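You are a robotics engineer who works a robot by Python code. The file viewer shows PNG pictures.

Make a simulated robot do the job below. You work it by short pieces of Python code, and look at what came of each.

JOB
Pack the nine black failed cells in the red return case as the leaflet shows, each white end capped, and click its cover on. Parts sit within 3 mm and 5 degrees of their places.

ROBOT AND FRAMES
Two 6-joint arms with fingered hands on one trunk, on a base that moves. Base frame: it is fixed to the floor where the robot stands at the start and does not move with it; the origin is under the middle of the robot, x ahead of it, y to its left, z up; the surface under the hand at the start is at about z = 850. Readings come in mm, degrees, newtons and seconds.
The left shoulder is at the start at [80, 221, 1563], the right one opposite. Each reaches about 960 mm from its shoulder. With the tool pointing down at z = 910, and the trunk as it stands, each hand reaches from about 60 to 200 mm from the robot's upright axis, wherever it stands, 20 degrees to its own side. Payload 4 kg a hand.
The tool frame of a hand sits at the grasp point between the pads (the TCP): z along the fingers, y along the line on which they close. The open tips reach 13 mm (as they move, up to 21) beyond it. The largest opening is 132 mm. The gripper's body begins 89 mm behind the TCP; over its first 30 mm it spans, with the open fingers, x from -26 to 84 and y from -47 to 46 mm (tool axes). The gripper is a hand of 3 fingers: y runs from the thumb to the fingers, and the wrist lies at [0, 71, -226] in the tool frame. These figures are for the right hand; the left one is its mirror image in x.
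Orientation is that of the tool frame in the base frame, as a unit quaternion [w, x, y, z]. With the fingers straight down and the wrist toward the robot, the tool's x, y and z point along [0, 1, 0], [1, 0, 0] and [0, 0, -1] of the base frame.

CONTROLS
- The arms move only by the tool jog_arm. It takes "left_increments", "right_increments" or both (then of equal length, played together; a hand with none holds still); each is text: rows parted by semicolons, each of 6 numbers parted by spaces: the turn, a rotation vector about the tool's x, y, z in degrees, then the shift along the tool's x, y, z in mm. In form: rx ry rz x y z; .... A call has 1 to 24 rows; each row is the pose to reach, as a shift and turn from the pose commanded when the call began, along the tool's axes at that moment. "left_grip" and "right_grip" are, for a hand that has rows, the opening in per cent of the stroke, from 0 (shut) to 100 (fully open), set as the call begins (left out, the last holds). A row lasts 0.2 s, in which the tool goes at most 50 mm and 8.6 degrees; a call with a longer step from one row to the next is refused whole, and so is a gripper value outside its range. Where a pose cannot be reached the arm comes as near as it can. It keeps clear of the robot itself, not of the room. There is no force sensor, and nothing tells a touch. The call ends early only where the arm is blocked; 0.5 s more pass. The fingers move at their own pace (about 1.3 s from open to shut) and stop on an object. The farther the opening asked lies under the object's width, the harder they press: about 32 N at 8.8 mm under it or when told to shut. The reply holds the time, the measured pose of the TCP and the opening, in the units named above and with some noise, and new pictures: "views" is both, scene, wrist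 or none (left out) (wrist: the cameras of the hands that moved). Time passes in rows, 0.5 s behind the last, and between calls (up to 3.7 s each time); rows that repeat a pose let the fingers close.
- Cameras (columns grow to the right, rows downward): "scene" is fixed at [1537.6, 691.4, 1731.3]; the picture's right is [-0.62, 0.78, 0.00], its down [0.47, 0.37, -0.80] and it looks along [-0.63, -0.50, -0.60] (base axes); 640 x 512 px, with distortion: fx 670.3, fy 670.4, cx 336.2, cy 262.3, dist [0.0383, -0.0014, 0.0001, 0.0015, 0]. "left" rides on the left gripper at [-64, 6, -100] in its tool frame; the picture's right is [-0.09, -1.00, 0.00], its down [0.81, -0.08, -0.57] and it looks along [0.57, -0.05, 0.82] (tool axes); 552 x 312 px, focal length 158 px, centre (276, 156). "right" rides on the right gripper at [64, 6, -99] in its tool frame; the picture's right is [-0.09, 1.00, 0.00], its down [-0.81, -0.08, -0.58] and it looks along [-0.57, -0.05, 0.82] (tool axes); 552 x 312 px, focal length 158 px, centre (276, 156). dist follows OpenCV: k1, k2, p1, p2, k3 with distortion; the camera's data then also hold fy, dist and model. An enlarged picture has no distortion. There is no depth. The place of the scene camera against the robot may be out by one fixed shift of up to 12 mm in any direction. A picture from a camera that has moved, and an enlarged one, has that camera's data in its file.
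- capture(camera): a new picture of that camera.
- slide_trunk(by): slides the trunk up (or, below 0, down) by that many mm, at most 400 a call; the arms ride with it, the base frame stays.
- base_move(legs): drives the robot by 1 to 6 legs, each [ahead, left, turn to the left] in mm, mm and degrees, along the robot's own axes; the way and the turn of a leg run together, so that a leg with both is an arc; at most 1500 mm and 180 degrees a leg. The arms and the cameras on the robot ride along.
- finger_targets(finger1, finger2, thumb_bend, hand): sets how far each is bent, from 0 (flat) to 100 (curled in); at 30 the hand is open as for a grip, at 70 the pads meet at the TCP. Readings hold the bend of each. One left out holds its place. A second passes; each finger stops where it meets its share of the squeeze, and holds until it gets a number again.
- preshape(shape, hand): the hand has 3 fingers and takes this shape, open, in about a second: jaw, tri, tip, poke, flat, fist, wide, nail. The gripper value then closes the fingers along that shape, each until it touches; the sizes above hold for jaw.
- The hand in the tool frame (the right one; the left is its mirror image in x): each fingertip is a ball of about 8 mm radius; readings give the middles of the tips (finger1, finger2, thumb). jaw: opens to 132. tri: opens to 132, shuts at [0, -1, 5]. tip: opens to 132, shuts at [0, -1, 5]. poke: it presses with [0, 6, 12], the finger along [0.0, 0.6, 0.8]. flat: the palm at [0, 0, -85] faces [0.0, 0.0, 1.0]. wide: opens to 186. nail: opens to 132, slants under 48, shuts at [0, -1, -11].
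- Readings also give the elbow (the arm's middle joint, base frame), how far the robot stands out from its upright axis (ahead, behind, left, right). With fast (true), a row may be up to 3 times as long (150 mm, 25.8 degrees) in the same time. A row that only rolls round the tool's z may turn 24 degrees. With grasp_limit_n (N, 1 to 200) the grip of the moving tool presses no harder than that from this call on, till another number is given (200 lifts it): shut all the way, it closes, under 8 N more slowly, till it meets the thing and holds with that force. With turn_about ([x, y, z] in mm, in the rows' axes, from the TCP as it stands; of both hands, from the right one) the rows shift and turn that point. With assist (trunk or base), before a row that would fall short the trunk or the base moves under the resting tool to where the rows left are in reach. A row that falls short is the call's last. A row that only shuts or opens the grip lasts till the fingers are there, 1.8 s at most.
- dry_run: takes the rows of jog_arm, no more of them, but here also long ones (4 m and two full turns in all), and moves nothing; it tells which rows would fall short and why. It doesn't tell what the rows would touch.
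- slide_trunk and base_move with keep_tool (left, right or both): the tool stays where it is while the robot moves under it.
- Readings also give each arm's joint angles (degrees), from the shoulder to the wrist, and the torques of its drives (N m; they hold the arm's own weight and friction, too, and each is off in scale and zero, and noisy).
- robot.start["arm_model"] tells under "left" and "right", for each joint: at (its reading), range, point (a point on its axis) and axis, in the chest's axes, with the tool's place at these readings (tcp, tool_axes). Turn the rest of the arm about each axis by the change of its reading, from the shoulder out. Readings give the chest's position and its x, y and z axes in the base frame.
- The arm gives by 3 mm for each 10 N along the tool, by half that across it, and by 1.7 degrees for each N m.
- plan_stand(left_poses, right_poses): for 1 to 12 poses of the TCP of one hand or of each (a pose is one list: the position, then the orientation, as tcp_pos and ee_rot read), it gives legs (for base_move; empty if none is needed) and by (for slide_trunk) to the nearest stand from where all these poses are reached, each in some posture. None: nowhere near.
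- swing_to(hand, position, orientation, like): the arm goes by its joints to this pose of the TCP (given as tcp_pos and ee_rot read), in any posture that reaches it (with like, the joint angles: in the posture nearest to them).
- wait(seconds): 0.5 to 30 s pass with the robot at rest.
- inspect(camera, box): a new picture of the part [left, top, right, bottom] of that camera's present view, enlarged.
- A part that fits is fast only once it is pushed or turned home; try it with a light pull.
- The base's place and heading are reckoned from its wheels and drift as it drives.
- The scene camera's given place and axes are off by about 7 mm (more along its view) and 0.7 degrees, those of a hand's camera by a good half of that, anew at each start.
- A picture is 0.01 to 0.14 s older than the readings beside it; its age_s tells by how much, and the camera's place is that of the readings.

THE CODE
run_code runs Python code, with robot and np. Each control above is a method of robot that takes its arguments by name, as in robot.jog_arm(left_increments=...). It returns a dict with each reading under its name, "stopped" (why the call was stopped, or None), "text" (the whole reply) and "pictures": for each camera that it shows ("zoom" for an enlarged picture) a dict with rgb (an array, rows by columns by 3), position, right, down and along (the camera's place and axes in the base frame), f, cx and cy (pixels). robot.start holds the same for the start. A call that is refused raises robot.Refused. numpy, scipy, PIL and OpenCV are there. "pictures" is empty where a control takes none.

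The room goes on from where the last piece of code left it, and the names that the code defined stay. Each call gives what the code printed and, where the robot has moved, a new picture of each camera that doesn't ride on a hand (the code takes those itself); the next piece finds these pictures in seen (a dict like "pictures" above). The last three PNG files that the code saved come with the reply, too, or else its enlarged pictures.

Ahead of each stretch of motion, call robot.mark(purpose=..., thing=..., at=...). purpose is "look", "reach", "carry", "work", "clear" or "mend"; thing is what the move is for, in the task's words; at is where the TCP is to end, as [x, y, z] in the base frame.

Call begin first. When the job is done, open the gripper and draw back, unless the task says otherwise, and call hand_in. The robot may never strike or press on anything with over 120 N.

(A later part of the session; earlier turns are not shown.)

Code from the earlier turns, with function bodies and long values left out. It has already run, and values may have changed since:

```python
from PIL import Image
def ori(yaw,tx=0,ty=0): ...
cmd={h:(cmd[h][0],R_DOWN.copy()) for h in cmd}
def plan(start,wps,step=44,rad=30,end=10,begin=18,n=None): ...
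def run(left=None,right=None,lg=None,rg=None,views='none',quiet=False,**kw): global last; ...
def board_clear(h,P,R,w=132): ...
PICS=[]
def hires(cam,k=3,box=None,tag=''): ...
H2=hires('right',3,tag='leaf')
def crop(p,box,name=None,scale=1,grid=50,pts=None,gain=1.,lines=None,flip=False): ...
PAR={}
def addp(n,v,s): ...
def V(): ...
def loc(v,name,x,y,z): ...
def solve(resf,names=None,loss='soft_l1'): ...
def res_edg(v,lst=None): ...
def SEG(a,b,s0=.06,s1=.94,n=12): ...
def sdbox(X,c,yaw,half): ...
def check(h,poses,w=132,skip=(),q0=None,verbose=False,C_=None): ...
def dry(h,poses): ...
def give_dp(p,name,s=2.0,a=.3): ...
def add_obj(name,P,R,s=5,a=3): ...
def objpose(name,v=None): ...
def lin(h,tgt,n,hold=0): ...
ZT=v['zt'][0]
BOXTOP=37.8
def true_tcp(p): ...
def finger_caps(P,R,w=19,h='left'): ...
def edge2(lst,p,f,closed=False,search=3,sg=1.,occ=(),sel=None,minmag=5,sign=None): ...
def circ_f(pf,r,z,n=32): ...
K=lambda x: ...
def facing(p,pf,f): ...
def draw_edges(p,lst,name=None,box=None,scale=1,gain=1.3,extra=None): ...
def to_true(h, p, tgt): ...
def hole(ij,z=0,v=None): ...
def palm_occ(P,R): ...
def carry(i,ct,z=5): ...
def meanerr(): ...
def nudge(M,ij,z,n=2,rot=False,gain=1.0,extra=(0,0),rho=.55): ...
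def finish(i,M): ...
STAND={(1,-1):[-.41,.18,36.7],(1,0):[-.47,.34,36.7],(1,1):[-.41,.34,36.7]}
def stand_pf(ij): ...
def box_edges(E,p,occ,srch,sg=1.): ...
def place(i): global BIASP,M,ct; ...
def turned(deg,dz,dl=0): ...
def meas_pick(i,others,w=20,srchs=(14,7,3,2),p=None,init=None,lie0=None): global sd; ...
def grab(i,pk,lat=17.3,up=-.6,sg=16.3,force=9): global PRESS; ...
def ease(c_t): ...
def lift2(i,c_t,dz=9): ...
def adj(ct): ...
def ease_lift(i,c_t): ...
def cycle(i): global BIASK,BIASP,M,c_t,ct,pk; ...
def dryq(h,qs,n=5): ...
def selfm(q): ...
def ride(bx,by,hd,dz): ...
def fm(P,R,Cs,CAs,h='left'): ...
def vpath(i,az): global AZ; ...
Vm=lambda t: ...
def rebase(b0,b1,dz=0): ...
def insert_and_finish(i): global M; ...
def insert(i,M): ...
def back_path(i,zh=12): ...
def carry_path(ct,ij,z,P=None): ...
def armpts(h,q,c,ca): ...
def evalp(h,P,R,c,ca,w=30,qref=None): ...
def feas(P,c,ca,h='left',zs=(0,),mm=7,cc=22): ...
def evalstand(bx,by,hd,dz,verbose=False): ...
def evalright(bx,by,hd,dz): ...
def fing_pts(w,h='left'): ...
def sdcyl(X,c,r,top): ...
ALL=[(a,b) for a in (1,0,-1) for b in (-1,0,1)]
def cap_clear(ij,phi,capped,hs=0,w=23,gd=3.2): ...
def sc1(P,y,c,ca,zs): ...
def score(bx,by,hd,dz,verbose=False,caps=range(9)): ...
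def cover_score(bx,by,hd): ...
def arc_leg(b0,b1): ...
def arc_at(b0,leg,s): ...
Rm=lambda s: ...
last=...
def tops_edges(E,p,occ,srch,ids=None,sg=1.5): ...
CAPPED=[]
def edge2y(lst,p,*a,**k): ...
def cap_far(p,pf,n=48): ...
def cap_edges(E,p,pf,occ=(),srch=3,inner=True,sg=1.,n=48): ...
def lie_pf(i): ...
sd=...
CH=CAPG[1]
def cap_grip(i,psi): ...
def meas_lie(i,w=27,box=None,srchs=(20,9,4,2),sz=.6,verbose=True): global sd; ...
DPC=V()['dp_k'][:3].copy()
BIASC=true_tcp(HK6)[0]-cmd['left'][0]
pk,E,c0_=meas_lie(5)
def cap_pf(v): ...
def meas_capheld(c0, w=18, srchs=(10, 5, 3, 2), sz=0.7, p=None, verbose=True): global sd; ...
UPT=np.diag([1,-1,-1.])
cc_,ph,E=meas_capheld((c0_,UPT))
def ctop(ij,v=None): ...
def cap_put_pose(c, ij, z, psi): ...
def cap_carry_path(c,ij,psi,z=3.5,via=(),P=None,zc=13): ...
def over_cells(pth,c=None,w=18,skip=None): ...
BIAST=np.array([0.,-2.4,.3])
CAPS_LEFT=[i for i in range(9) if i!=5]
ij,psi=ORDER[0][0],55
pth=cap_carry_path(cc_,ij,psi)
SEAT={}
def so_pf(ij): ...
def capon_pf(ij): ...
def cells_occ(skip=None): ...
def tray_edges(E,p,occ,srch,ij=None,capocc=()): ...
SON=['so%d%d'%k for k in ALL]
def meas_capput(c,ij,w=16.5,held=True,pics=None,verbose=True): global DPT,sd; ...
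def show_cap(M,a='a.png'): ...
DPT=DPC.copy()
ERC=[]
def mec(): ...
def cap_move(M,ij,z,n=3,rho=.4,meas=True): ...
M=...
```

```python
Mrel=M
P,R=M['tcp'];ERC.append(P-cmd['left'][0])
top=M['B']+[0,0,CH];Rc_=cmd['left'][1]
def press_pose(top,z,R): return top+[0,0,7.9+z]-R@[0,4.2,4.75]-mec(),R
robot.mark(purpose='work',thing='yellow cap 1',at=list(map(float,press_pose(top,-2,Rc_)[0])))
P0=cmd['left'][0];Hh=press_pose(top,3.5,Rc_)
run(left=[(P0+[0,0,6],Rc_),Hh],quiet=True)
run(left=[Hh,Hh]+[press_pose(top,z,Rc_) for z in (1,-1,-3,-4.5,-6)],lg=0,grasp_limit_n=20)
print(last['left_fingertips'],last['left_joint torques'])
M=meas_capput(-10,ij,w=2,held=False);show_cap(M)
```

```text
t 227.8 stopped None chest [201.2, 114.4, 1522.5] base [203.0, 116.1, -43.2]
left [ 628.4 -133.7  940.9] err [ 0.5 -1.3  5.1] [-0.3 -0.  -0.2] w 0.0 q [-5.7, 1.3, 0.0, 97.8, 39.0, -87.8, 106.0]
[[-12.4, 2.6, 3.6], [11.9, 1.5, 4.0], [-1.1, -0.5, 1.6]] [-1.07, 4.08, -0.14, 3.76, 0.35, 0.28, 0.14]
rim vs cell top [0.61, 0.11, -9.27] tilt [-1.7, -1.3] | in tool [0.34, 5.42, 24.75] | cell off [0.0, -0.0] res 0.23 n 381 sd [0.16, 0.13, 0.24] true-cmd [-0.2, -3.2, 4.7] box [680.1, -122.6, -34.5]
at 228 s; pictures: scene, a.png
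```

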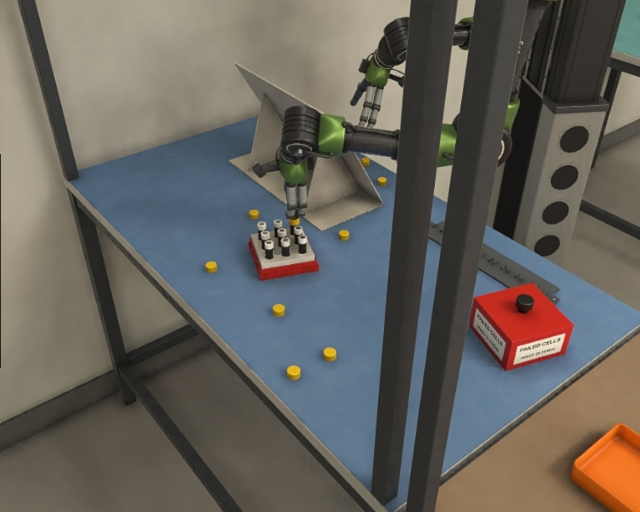

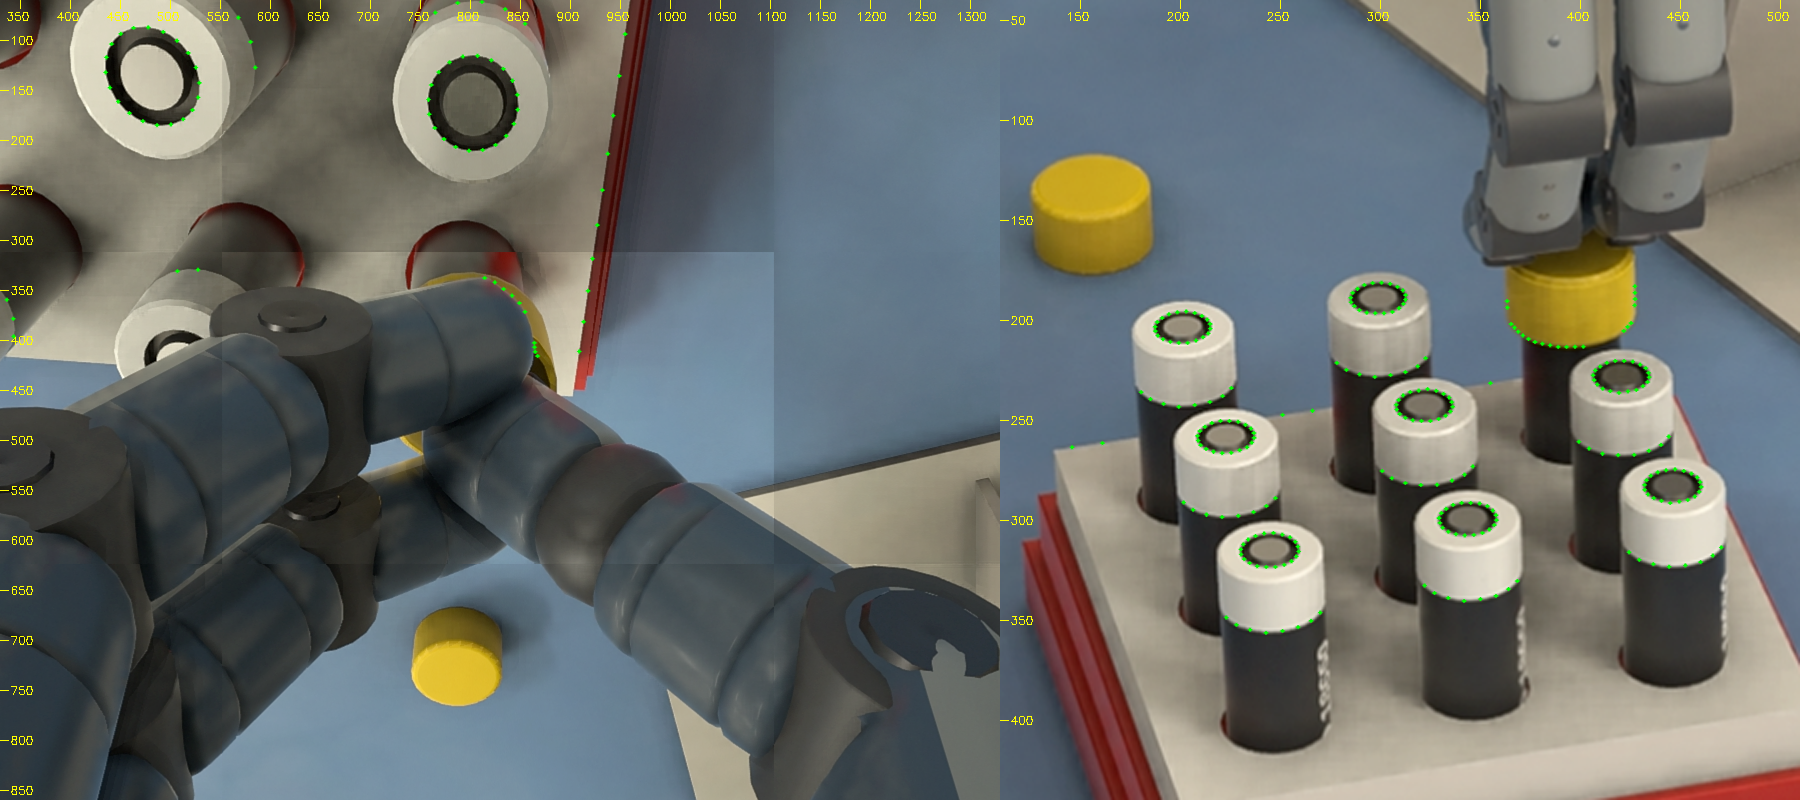

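```python
for n_,p in enumerate(PICS[:14]): print(n_,p.get('tag'),p['h'],p['rgb'].shape)
for nm in ('H1','H2','HR3'):
    p=globals()[nm];H_,W_=p['rgb'].shape[:2];crop(p,(0,0,W_,H_),nm+'.png',scale=min(1,1400/W_),grid=200)
```

```text
0 mid right (312, 552, 3)
1 mid right (936, 1656, 3)
2 left0 left (936, 1656, 3)
3 leaf right (312, 552, 3)
4 leaf right (936, 1656, 3)
5  right (780, 1104, 3)
6  right (1140, 1104, 3)
7  right (480, 828, 3)
8 s1 scene (2460, 2556, 3)
9 col scene (1026, 639, 3)
10 under scene (1086, 1281, 3)
11 l1 left (936, 1656, 3)
12 r3 right (936, 1656, 3)
13 l2 left (936, 1656, 3)
at 228 s; pictures: H1.png, H2.png, HR3.png
```

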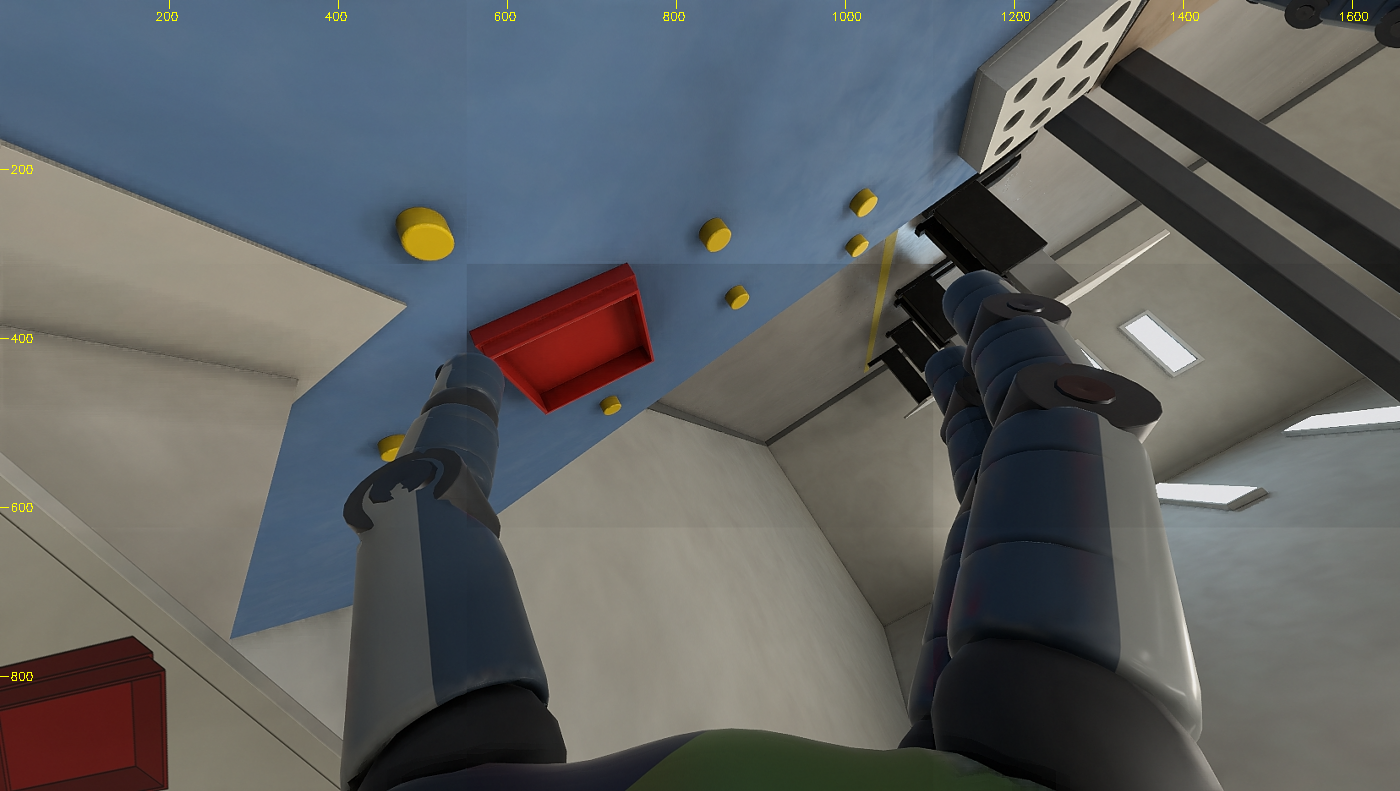

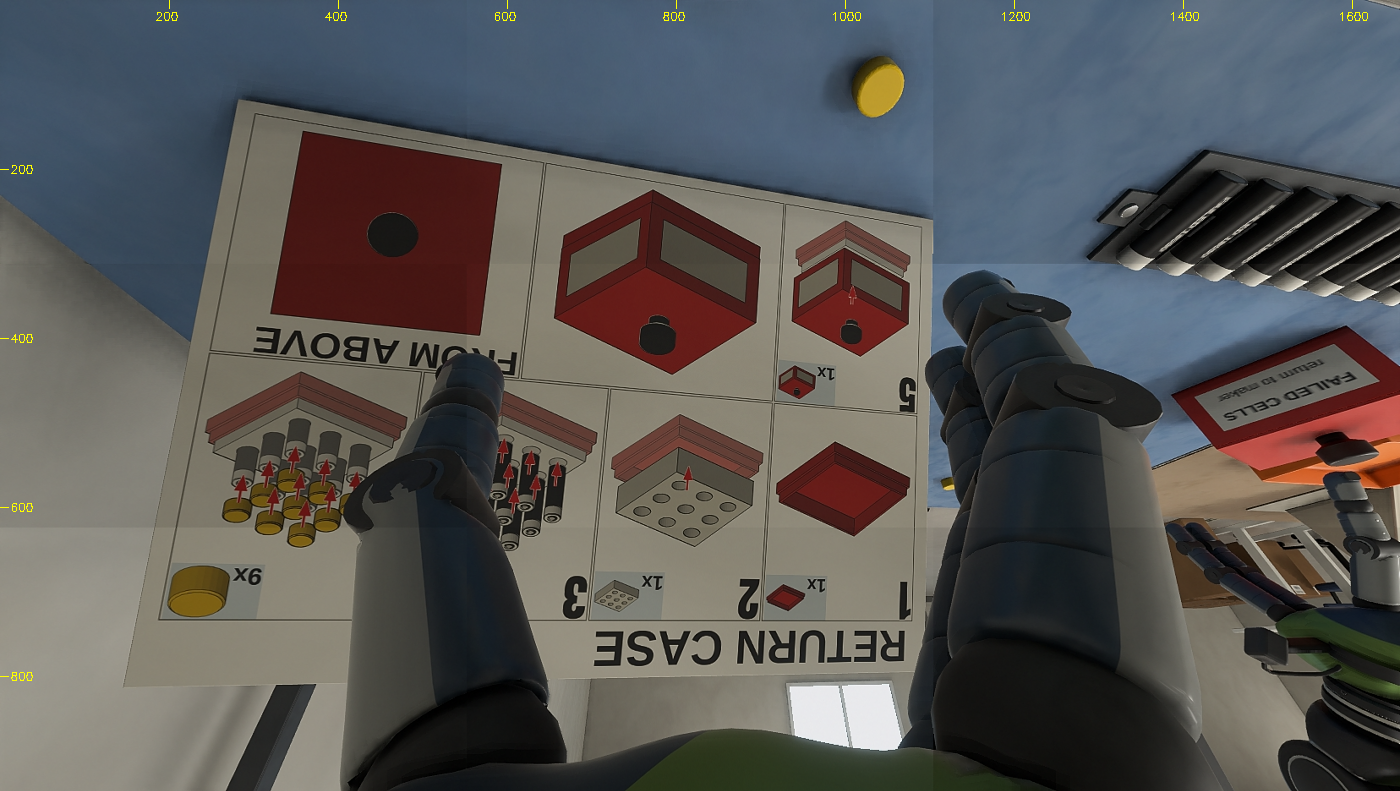

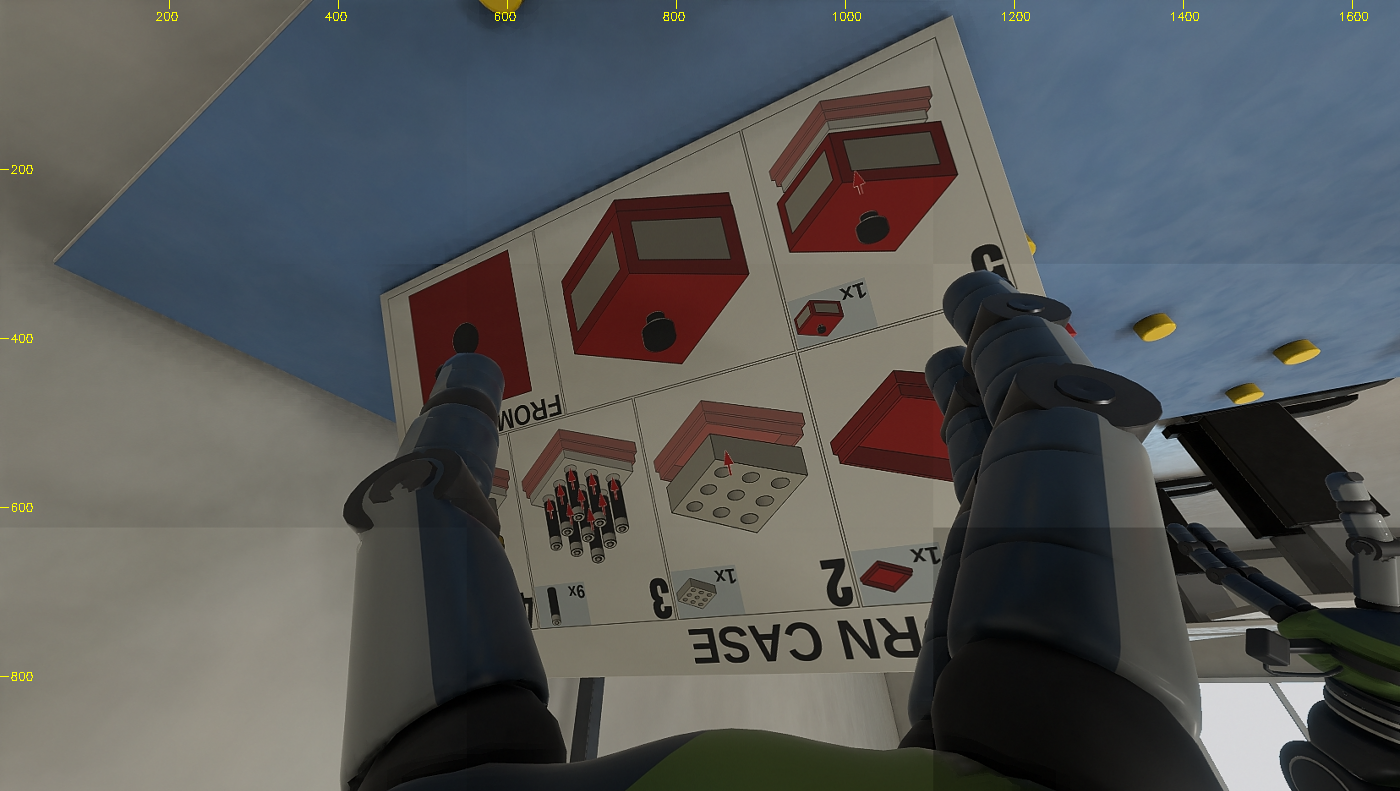

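```python
crop(H2,(180,640,330,750),'a.png',scale=7,gain=1.6,grid=20)
crop(PICS[5],(0,0,1104,780),'b.png',gain=1.5)
crop(PICS[6],(0,0,1104,1140),'c.png',gain=1.5)
```

```text
at 228 s; pictures: a.png, b.png, c.png
```

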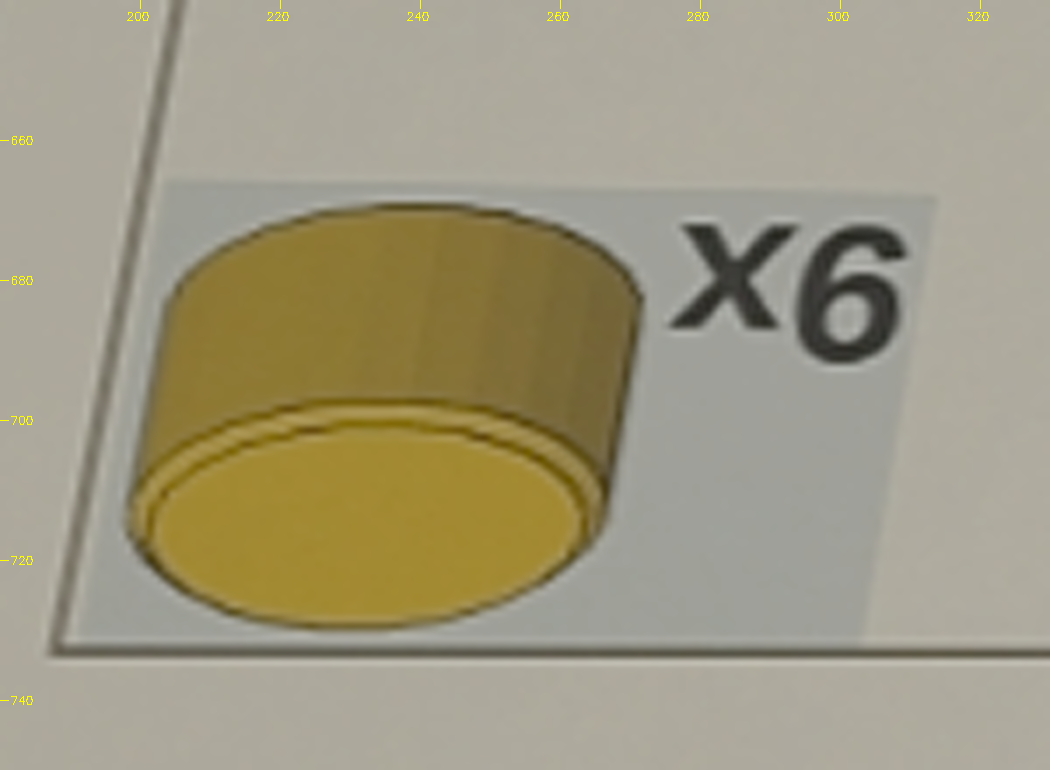

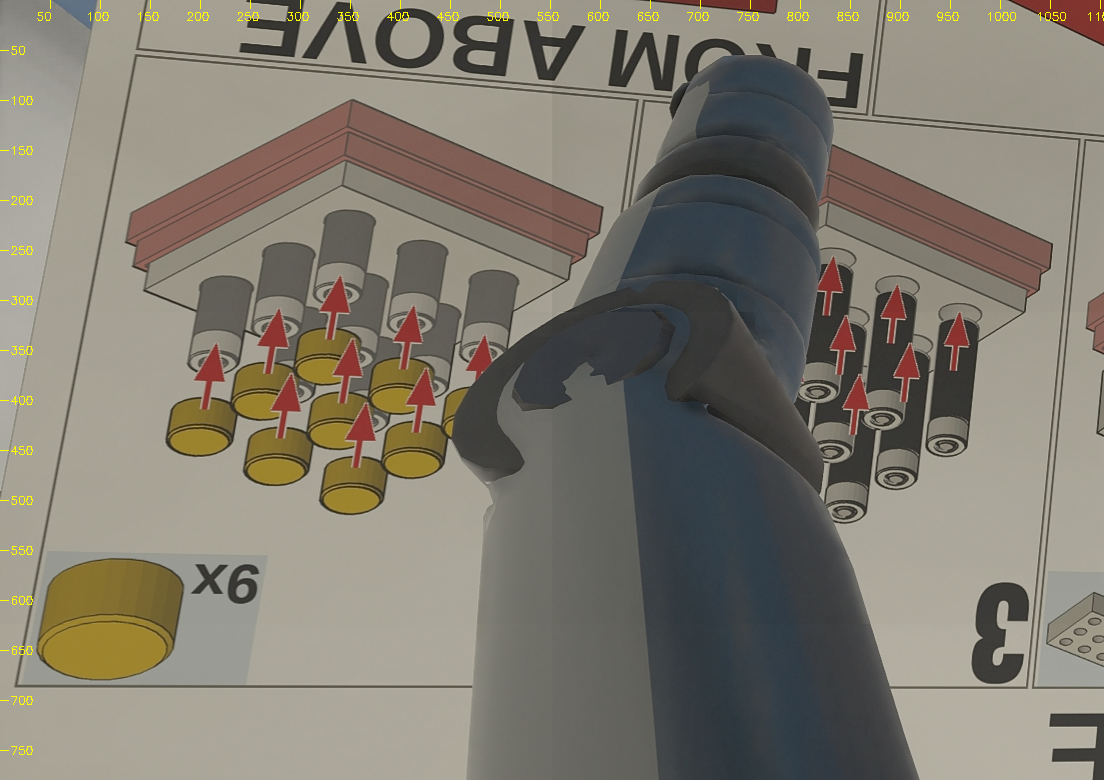

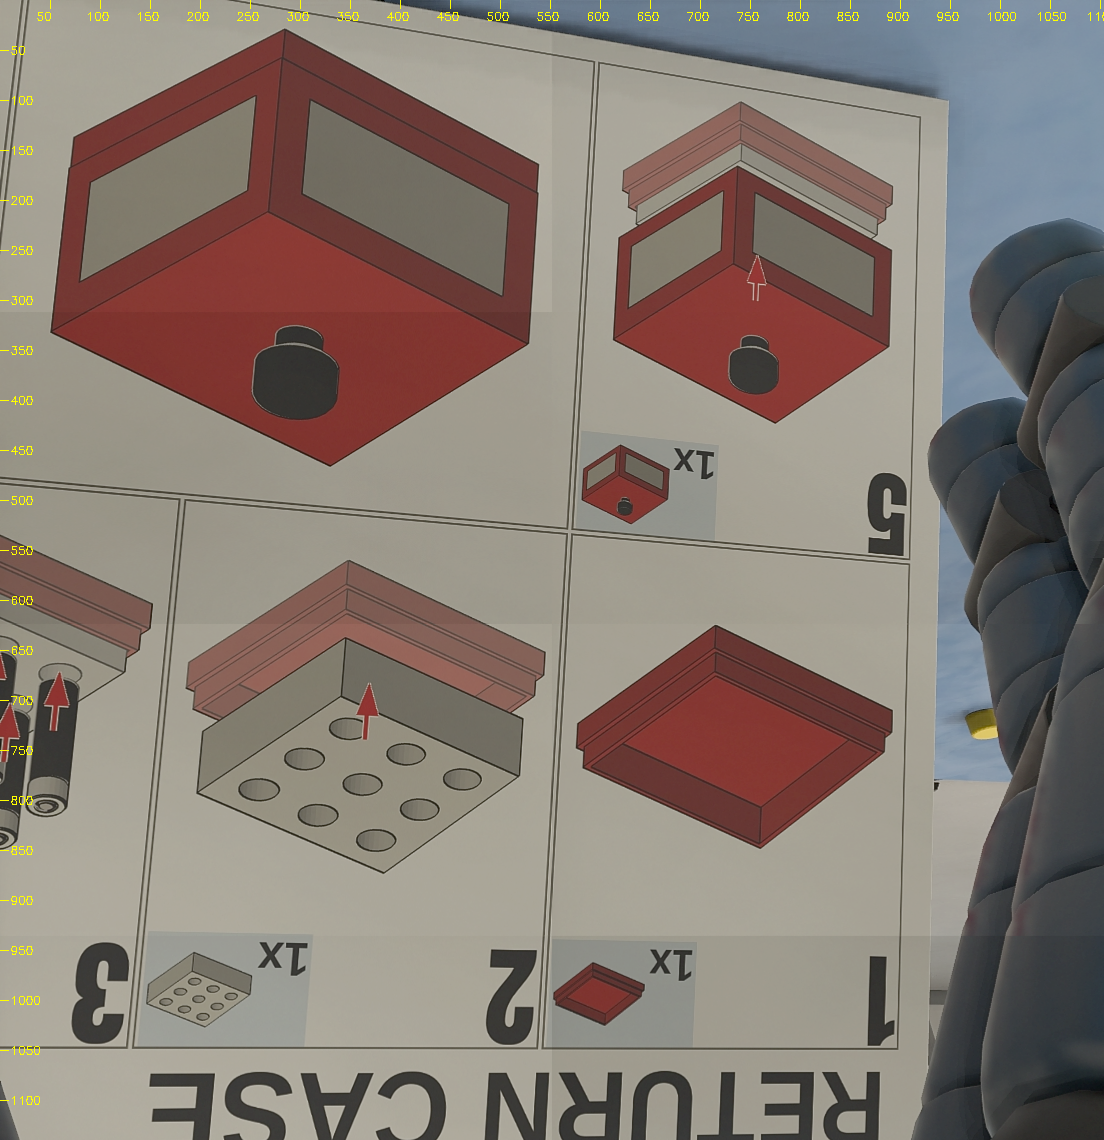

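```python
s0=M['SP']
run(left=[press_pose(top,z,Rc_) for z in (-8,-10,-12)])
print(last['left_fingertips'],last['left_joint torques'])
s1=hires('scene',6,box=(228,190,334,275),tag='press2')
def scene_cap(SP,ij,z0=-9.4,occ=(),verbose=True):
    add_obj('capo',ctop(ij)+[0,0,z0],np.eye(3),.4,1);PAR['capo'][1][2]=3
    for srch in (8,4,2):
        E=[];cap_edges(E,SP,cap_pf,list(occ)+cells_occ(ij),srch,inner=False,sg=.5)
        solve(lambda v:res_edg(v,E),['capo'])
    o=objpose('capo')[0]-ctop(ij)
    if verbose: print(ij,'rim vs cell top',np.round(o,2).tolist(),'n',len(res_edg(V(),E)))
    return o,E
P,R=M['tcp'];occ=[(a,b,r+2) for a,b,r in finger_caps(P,R,-12)]
for s in (s0,s1): o,E=scene_cap(s,ij,occ=occ)
Image.fromarray(np.hstack([crop(s,(330,100,480,280),None,scale=4,gain=1.2,grid=10) for s in (Mrel['SP'],s0,s1)])).save('a.png')
```

```text
t 228.6 stopped None chest [200.3, 116.6, 1523.1] base [203.0, 116.1, -43.2]
left [ 628.6 -133.8  940.4] err [ 0.7 -1.4 10.6] [-0.4 -0.2 -0.2] w 0.0 q [-5.7, 1.4, 0.0, 97.5, 39.0, -87.5, 105.8]
[[-12.4, 2.6, 3.6], [13.1, 1.2, 2.6], [-1.1, -0.5, 1.6]] [-1.93, 1.01, -0.27, 0.56, -0.01, 0.6, -0.05]
(-1, -1) rim vs cell top [0.12, -0.16, -9.17] n 29
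(-1, -1) rim vs cell top [0.2, -0.35, -8.94] n 29
at 229 s; pictures: scene, a.png
```

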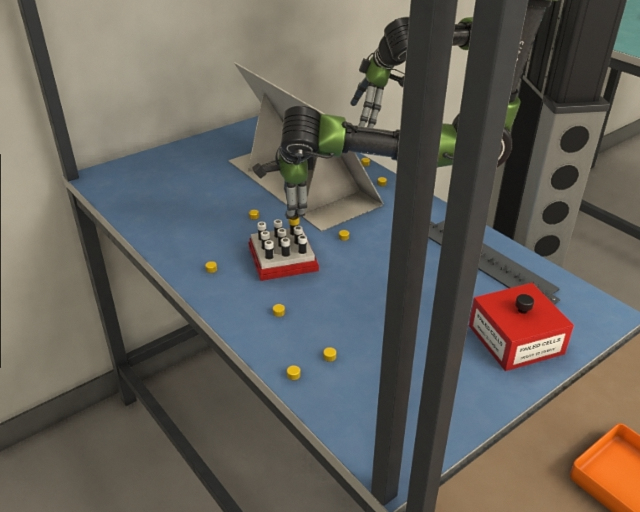

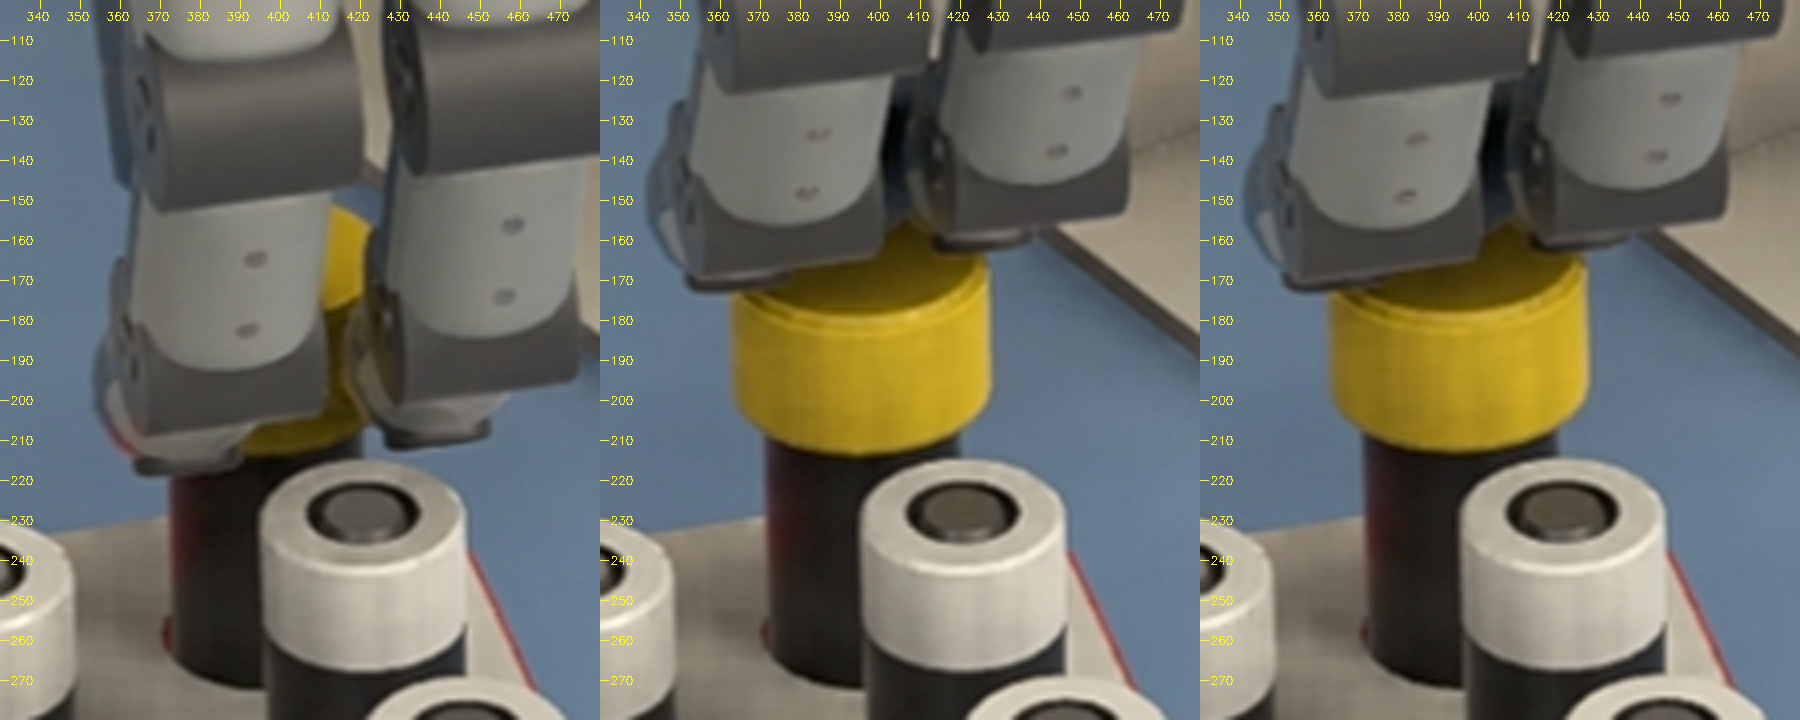

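```python
SEAT[(-1,-1)]=-9.3;CAPPED=[(-1,-1)]
def cap_clear2(ij,psi,capped,rim=-4.5,w=22.5,cy=2.3,gh=10.4):
    X,r=fing_pts(w);R=ori(psi+34.55);P=np.array([36*ij[0],36*ij[1],rim+gh])-R@[0,cy,4.75]
    X=P+X@R.T
    return min((sdcyl(X,36*np.array(k),11.7 if k in capped else 9.1,4.4 if k in capped else 0)-r).min() for k in ALL if k!=ij)
import itertools
rest=[k for k in ALL if k!=(-1,-1)];PS=np.arange(30,116,2)
memo={}
def bestpsi(ij,capped):
    nb=tuple(sorted(k for k in capped if max(abs(k[0]-ij[0]),abs(k[1]-ij[1]))==1))
    if (ij,nb) not in memo:
        s=[cap_clear2(ij,p,nb) for p in PS];memo[ij,nb]=(max(s),int(PS[np.argmax(s)]))
    return memo[ij,nb]
from functools import lru_cache
@lru_cache(None)
def bestorder(done):
    left=[k for k in rest if k not in done]
    if not left: return (0,())
    o=[]
    for k in left:
        s,p=bestpsi(k,list(done)+[(-1,-1)]);t,seq=bestorder(tuple(sorted(done+(k,))));o.append((t+np.exp(-s),((k,p,round(float(s),1)),)+seq))
    return min(o)
print(bestorder(()))
```

```text
(np.float64(1.1985576141497356), (((-1, 0), 114, 3.1), ((0, 0), 72, 1.9), ((0, -1), 56, 1.1), ((1, 0), 72, 1.9), ((1, -1), 56, 1.1), ((1, 1), 90, 2.3), ((0, 1), 90, 2.3), ((-1, 1), 100, 5.9)))
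at 229 s; pictures: none, as the robot has not moved
```

```python
CY=2.3
JOBS=[(6,108,(-1,0),113),(1,72,(0,0),72),(3,40,(0,-1),56),(2,35,(1,0),72),(0,15,(1,-1),56),(4,85,(1,1),90),(7,90,(0,1),90),(8,100,(-1,1),100)]
def yaw_of(R): return np.degrees(np.arctan2(R[1,1],R[0,1]))
def cap_go_path(i,psi,via=(),P=None,up=16,zh=21):
    P0,R0_=P or cmd['left'];G=cap_grip(i,psi);H=(G[0]-BIASC+[0,0,zh],G[1])
    out=plan((P0,R0_),[(P0+[0,0,up],R0_)],step=14,begin=6,end=14);P1=out[-1][0];y0=yaw_of(R0_)
    d=H[0]-P1;d[2]=0;L=np.linalg.norm(d);d/=L;zt=ZT+74.5+4.4+13+14
    pts=[np.r_[(P1+d*10)[:2],max(zt,P1[2]+4)]]+([np.array(x,float) for x in via] if via else [np.r_[(P1+d*min(L-12,max(105,L*.55)))[:2],zt]])+[H[0]+[0,0,14],H[0]]
    s=np.r_[0,np.cumsum(np.linalg.norm(np.diff(np.array(pts),axis=0),axis=1))];s=np.clip(s/s[-2],0,1)
    wps=[(p,ori(y0+(psi-y0)*k)) for p,k in zip(pts,s)]
    return out,plan(out[-1],wps,rad=28,begin=16,end=7)
def tray_clear(pth,w=27,c=None):
    X0,r=fing_pts(w);v=V()
    if c is not None:
        t=np.linspace(0,2*np.pi,12,endpoint=False);X0=np.vstack([X0,c[0]+11.7*np.stack([np.cos(t),np.sin(t),0*t],1)]);r=np.r_[r,np.zeros(12)]
    return min((sdbox(P+X0@R.T,np.array([*v['tray'][:2],ZT+19]),v['tray'][2],np.array([64,64,19]))-r).min() for P,R in pth)
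def cap_go(n,via=(),up=16,go=True,right=None):
    global pk,c0_,BIASC,DPC
    i,psi,ij,psi2=JOBS[n];out,pth=cap_go_path(i,psi,via,up=up)
    if i in CAPS_LEFT: CAPS_LEFT.remove(i)
    m,cl,q=check('left',out+pth,w=27,skip=('tray','table'));oc=over_cells(out+pth,w=24)[len(out):];tc_=tray_clear(pth);print('cells',oc,'tray',round(tc_))
    if not go or not dry('left',out+pth) or cl<18 or min(oc)<6 or tc_<15: print('NOT RUN');return False
    run(left=out,quiet=True)
    robot.mark(purpose='reach',thing='yellow cap %d'%(n+2),at=list(map(float,cap_grip(i,psi)[0])))
    run(left=pth,right=right,lg=27/1.32,quiet=True);print(last['stopped'],last['left_grip_width'])
    pk,E,c0_=meas_lie(i,sz=.8);draw_edges(pk,E,'c.png',scale=1.5);r_=res_edg(V(),E)
    if np.std(r_)>.7 or len(r_)<50: print('ODD');return False
    return True
def cap_grab(n):
    global pk,c0_,cc_,BIASC,DPC
    i,psi,ij,psi2=JOBS[n];e=true_tcp(pk)[0]-cmd['left'][0];BIASC=.4*BIASC+.6*e;DPC=.5*DPC+.5*V()['dp_pick'][:3]
    G=cap_grip(i,psi);T=(G[0]-BIASC,cmd['left'][1])
    run(left=[(T[0]+[0,0,z],T[1]) for z in (14,7,2.5,0)],quiet=True)
    pk,E,c0_=meas_lie(i,sz=.8)
    if abs(c0_[0])>1.8 or abs(c0_[1]-CY)>1.8 or not 13.6<c0_[2]<16.4:
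        T=to_true('left',pk,G);e=true_tcp(pk)[0]-cmd['left'][0];T=(T[0]+.3*(e-BIASC),cmd['left'][1])
        run(left=[T],quiet=True);pk,E,c0_=meas_lie(i,sz=.8)
    robot.mark(purpose='work',thing='yellow cap %d'%(n+2),at=list(map(float,cmd['left'][0])))
    r=run(left=[cmd['left']],lg=0,grasp_limit_n=7,quiet=True);print('closed',r['left_grip_width'],r['left_fingertips'])
    cc_,ph,E=meas_capheld((c0_,UPT));draw_edges(ph,E,'c.png',scale=1.5)
    return r['left_grip_width']>12 and np.std(res_edg(V(),E))<.8 and cc_[0][2]<17.2 and np.hypot(*cc_[1][:2,2])<.06
def cap_carry(n,via=(),go=True):
    global M,BIAST
    i,psi,ij,psi2=JOBS[n];BIAST=mec();pth=cap_carry_path(cc_,ij,psi2,via=via,zc=14)
    m,cl,q=check('left',pth,w=17,skip=('tray','table'));oc=over_cells(pth,cc_,skip=None);tc_=tray_clear(pth,17,cc_);print('cells',oc,'tray',round(tc_))
    if not go or not dry('left',pth) or cl<18 or min(oc[:-4])<7 or tc_<12: print('NOT RUN');return False
    robot.mark(purpose='carry',thing='yellow cap %d'%(n+2),at=list(map(float,cap_put_pose(cc_,ij,-4.5,psi2)[0])))
    run(left=pth,quiet=True);print(last['stopped'],last['left_grip_width'])
    if last['left_grip_width']<12: print('LOST');return False
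    M=meas_capput(cc_,ij);show_cap(M,'b.png');return True
def cap_set(n):
    global M
    i,psi,ij,psi2=JOBS[n];c_start=M['ct'][0].copy()
    e=M['tcp'][0]-cmd['left'][0]
    if np.hypot(*M['off'][:2])>1.3: M=cap_move(M,ij,1.6,n=1,rho=.45)
    M=cap_move(M,ij,-4.6,n=3,rho=.35)
    if M['off'][2]>-3.0 or abs(M['ct'][0][2]-c_start[2])>.9 or np.hypot(*M['u'][:2])>.07: print('CAUGHT');show_cap(M);return False
    return cap_release(n)
def cap_release(n):
    global M
    i,psi,ij,psi2=JOBS[n];ERC.append(M['tcp'][0]-cmd['left'][0])
    robot.mark(purpose='clear',thing='yellow cap %d'%(n+2),at=list(map(float,cmd['left'][0]+[0,0,16])))
    run(left=[cmd['left']],lg=23/1.32,quiet=True)
    M=meas_capput(-9,ij,w=23,held=False);show_cap(M)
    if M['off'][2]<-8.6 and np.hypot(*M['u'][:2])<.06:
        CAPPED.append(ij);SEAT[ij]=-9.35;STAND[ij]=(np.array(STAND[ij])+np.r_[(M['B']-ctop(ij))[:2],0]).tolist();print('SEATED',ij);return True
    print('NOT SEATED');return False
robot.mark(purpose='clear',thing='yellow cap 1',at=list(map(float,cmd['left'][0]+[0,0,20])))
BIASC=np.array([0,-2.6,.4]);ERC[:]=[np.array([-.5,-2.7,.3])]*2
ok=cap_go(0,up=20)
if ok: ok=cap_grab(0)
```

```text
rows 11 margins [27, 26, 25, 27, 29, 32, 36, 41, 45, 48, 49] maxdq 5
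clear {}
cells [14, 18, 19, 19, 24, 39, 65, 89, 99] tray 46
every row is in reach
None 25.9
cap bottom in tool [2.57, 2.99, 36.67] dp [0.13, -1.62, 0.17] true-cmd [2.9, -2.4, 0.9] res 0.25 n 86
cap bottom in tool [-1.19, 2.85, 15.09] dp [0.71, -2.49, -0.04] true-cmd [0.8, -3.4, 0.6] res 0.37 n 83
closed 15.4 [[-11.6, 16.4, 5.0], [11.3, 14.2, 5.3], [0.6, -15.8, 4.0]]
held: bottom in tool [-0.58, 2.89, 14.54] tilt x -0.78 y 2.04 res 0.46 n 53 sd [0.11, 0.12, 0.19, 0.7, 0.38, 3.98]
at 234 s; pictures: scene, c.png
```

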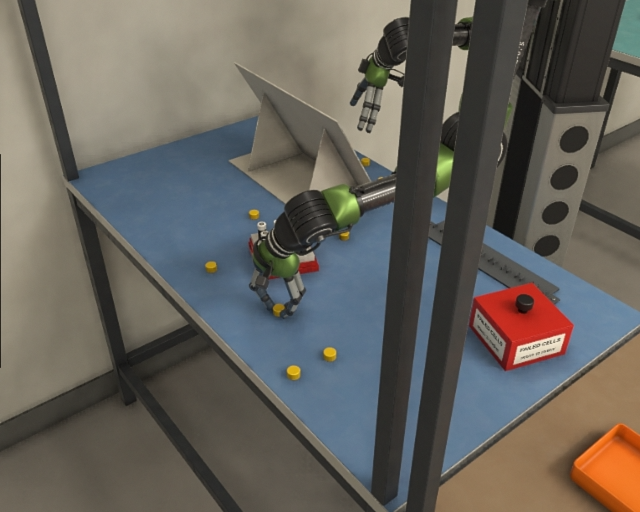

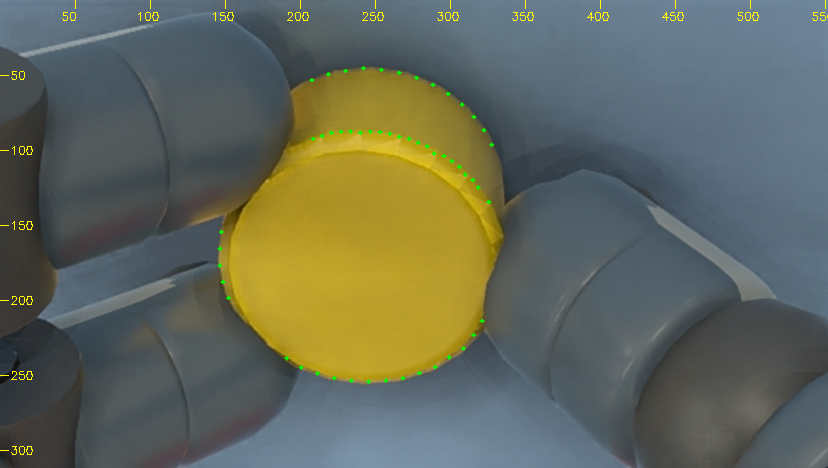

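```python
if cap_carry(0): ok=cap_set(0)
```

```text
rows 10 margins [49, 44, 37, 29, 22, 15, 11, 10, 10, 10] maxdq 8
clear {}
cells [99, 80, 53, 39, 21, 21, 17, 9, 6, 4] tray 39
every row is in reach
None 15.5
rim vs cell top [0.26, -0.91, 3.84] tilt [-0.3, 2.2] | in tool [-0.55, 2.65, 14.38] | cell off [-0.01, -0.17] res 0.29 n 457 sd [0.11, 0.13, 0.13] true-cmd [-0.3, -3.5, 0.5] box [680.1, -122.6, -34.5]
   asked [-0.19, 0.61, -8.37] None w 15.5
rim vs cell top [-0.17, -0.18, -5.15] tilt [-0.3, 0.4] | in tool [-0.69, 2.81, 14.26] | cell off [0.08, -0.06] res 0.30 n 464 sd [0.1, 0.12, 0.12] true-cmd [-0.5, -3.4, -0.2] box [680.1, -122.6, -34.5]
rim vs cell top [0.04, -0.26, -9.52] tilt [-0.2, -0.1] | in tool [-0.78, 2.6, 18.53] | cell off [0.0, 0.0] res 0.32 n 496 sd [0.09, 0.09, 0.11] true-cmd [-0.6, -3.4, -0.3] box [680.1, -122.6, -34.6]
SEATED (-1, 0)
at 238 s; pictures: scene, b.png, a.png
```

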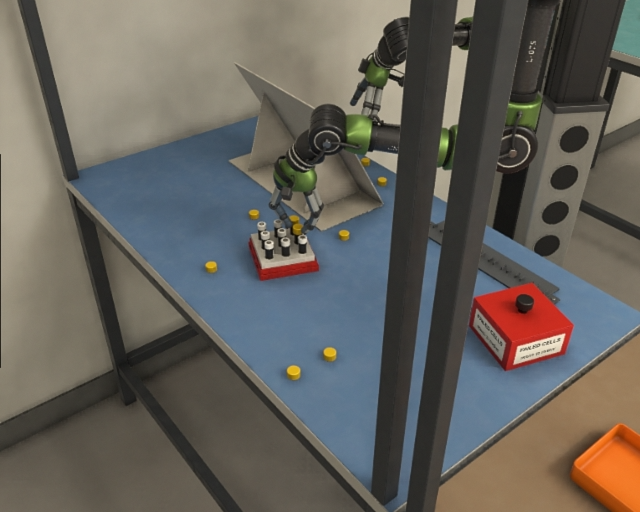

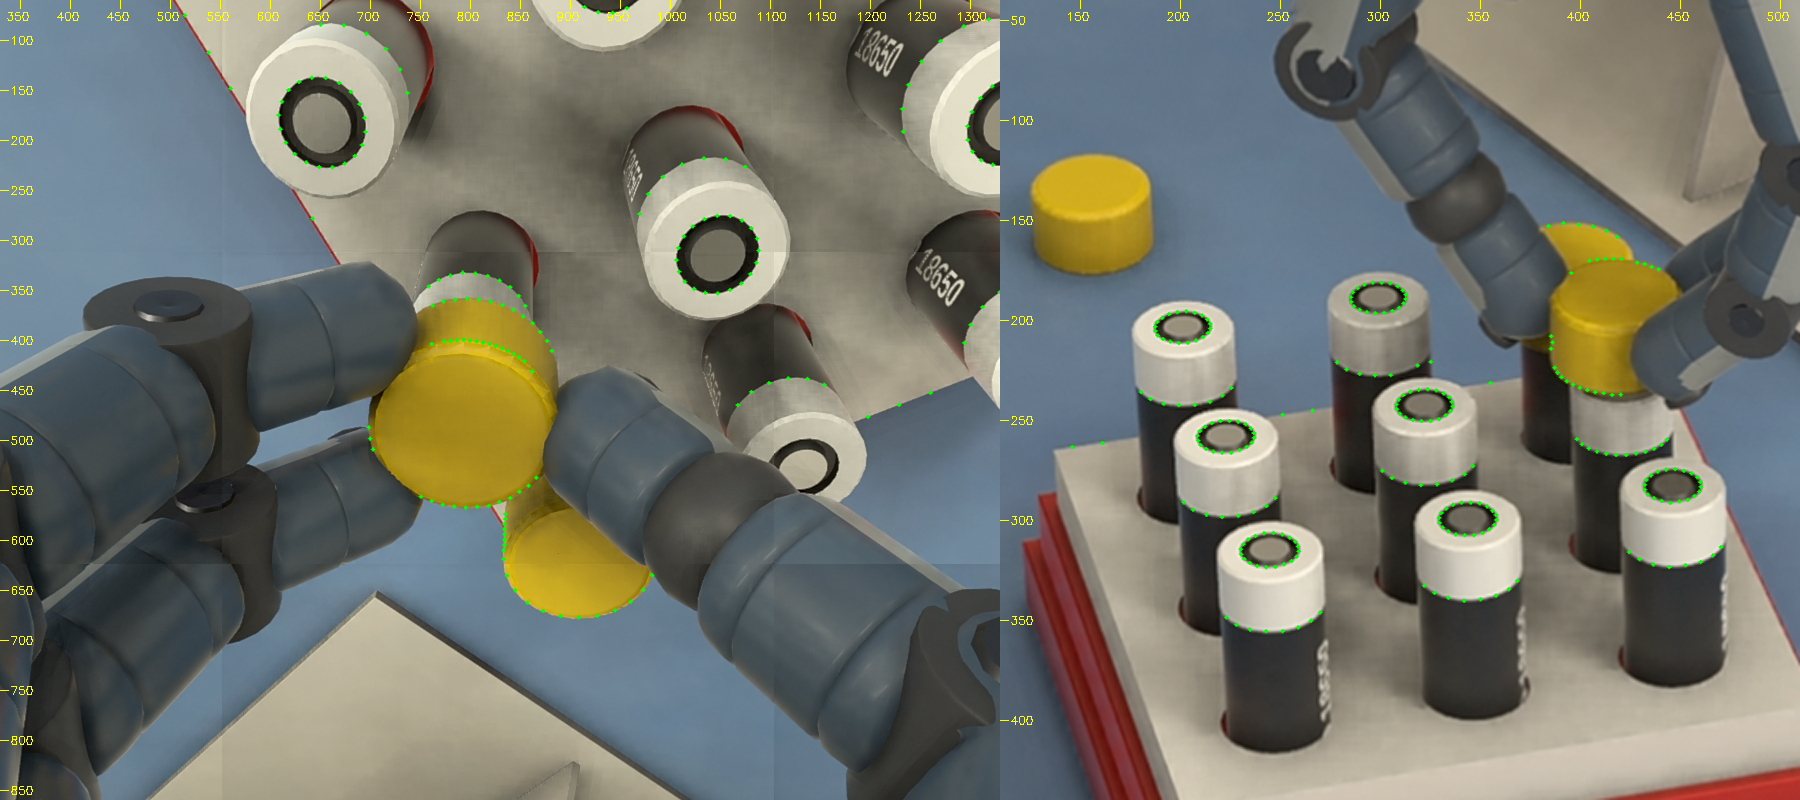

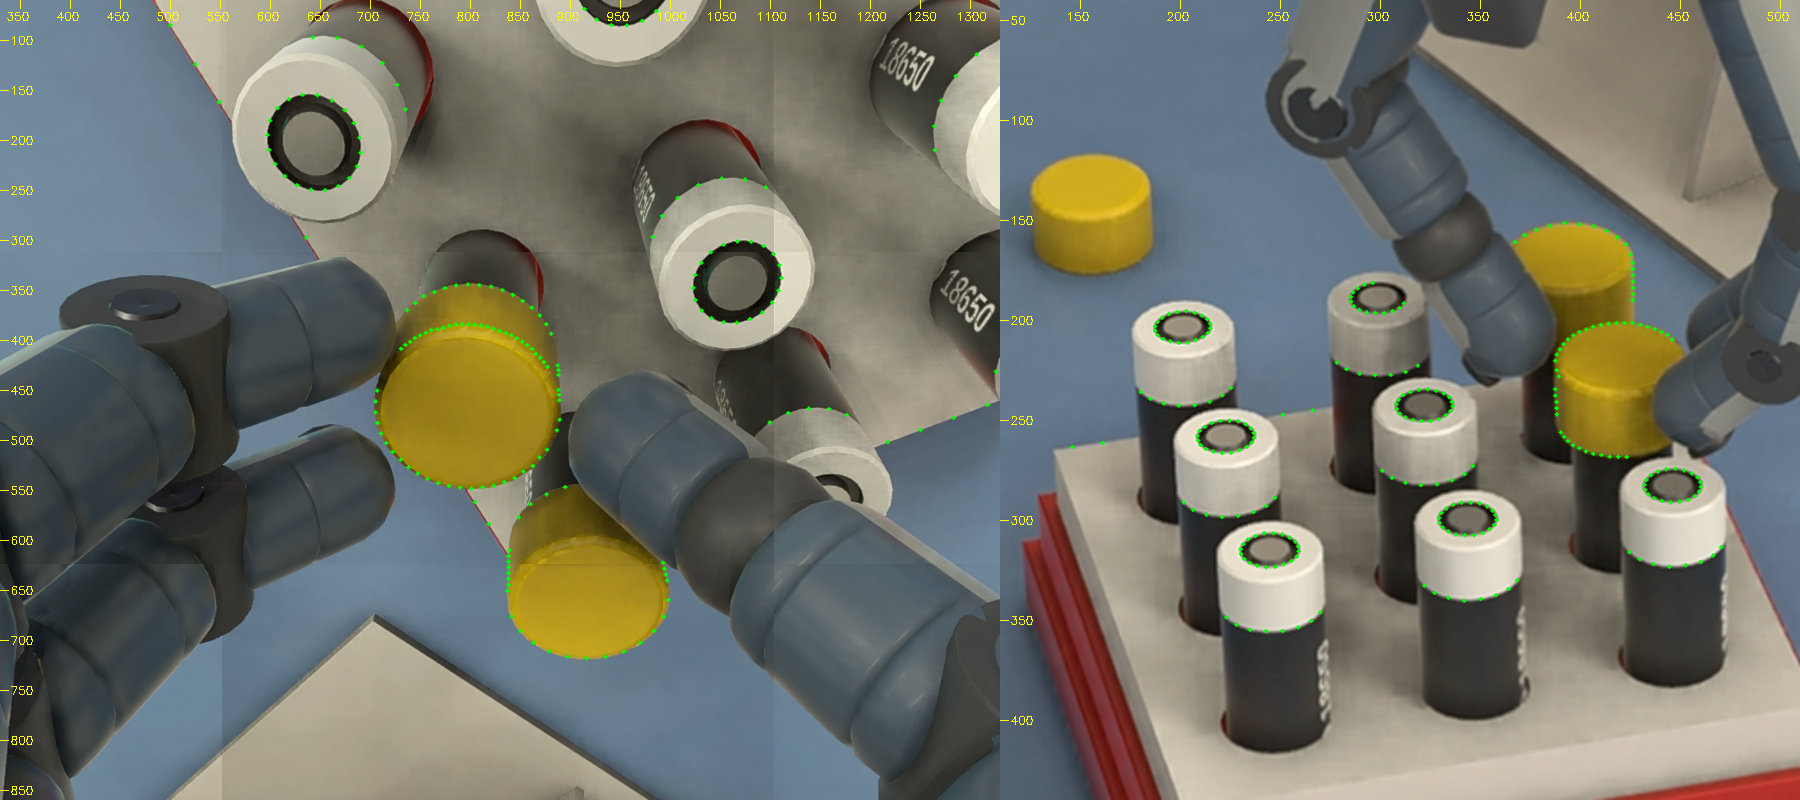

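```python
cap_go(1,go=False)
out,pth=cap_go_path(1,72);check('left',out+pth,w=27,skip=('tray','table'),verbose=True);print([round(board_clear('left',P,R,27)) for P,R in pth])
```

```text
rows 10 margins [10, 10, 12, 17, 23, 29, 32, 36, 39, 41] maxdq 8
clear {'board': (34, 6)}
cells [15, 17, 28, 51, 71, 81, 90, 94] tray 54
NOT RUN
0 [ 651.3 -101.5  941.5] [ -7.6  -5.8   0.  105.7  10.7 -63.1 162. ] 10
1 [ 651.3 -101.5  950.2] [ -7.6  -5.7   0.  107.1  10.6 -64.6 162.3] 10
2 [632.8 -96.6 955.4] [ -8.4  -8.6   0.  110.5  12.8 -64.3 160.3] 12
3 [606.6 -89.7 956.2] [ -9.9 -11.5   0.  113.3  16.4 -65.3 154.6] 17
4 [579.8 -82.5 956.2] [-11.7 -14.3   0.  115.7  19.9 -66.6 148.9] 23
5 [555. -76. 953.] [-13.6 -16.6   0.  117.   23.2 -67.6 143.2] 29
6 [541.1 -72.3 934.2] [-14.1 -17.6   0.  114.7  27.2 -67.4 135.3] 32
7 [533.3 -70.2 914.3] [-14.2 -17.7   0.  111.5  30.4 -67.  128.3] 36
8 [528.  -68.8 896.7] [-14.4 -17.6   0.  108.5  32.6 -66.5 123.3] 39
9 [527.5 -68.6 885.7] [-14.4 -17.4   0.  106.5  33.2 -65.2 121.9] 41
rows 10 margins [10, 10, 12, 17, 23, 29, 32, 36, 39, 41] maxdq 8
clear {'board': (34, 6)}
[90, 69, 49, 36, 34, 37, 40, 43]
at 238 s; pictures: none, as the robot has not moved
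```

```python
BIASC=np.array([-.3,-3.0,.4])
ok=cap_go(1)
if ok: ok=cap_grab(1)
if ok: cap_carry(1,go=False)
```

```text
rows 10 margins [10, 10, 12, 17, 23, 29, 32, 36, 39, 41] maxdq 8
clear {'board': (35, 6)}
cells [15, 17, 28, 51, 71, 80, 88, 92] tray 54
every row is in reach
None 26.7
cap bottom in tool [-0.77, 1.6, 37.6] dp [-0.69, -1.71, -0.16] true-cmd [-1.0, -2.1, 1.8] res 0.41 n 89
cap bottom in tool [-0.37, 1.64, 14.27] dp [-0.24, -1.98, 0.43] true-cmd [-0.9, -1.7, 0.4] res 0.45 n 86
closed 16.7 [[-12.2, 15.5, 4.9], [12.2, 14.7, 4.6], [-0.6, -17.6, 3.4]]
held: bottom in tool [0.23, 0.96, 13.22] tilt x -5.88 y 2.21 res 0.61 n 36 sd [0.14, 0.09, 0.29, 0.94, 0.96, 4.0]
at 244 s; pictures: scene, c.png
```

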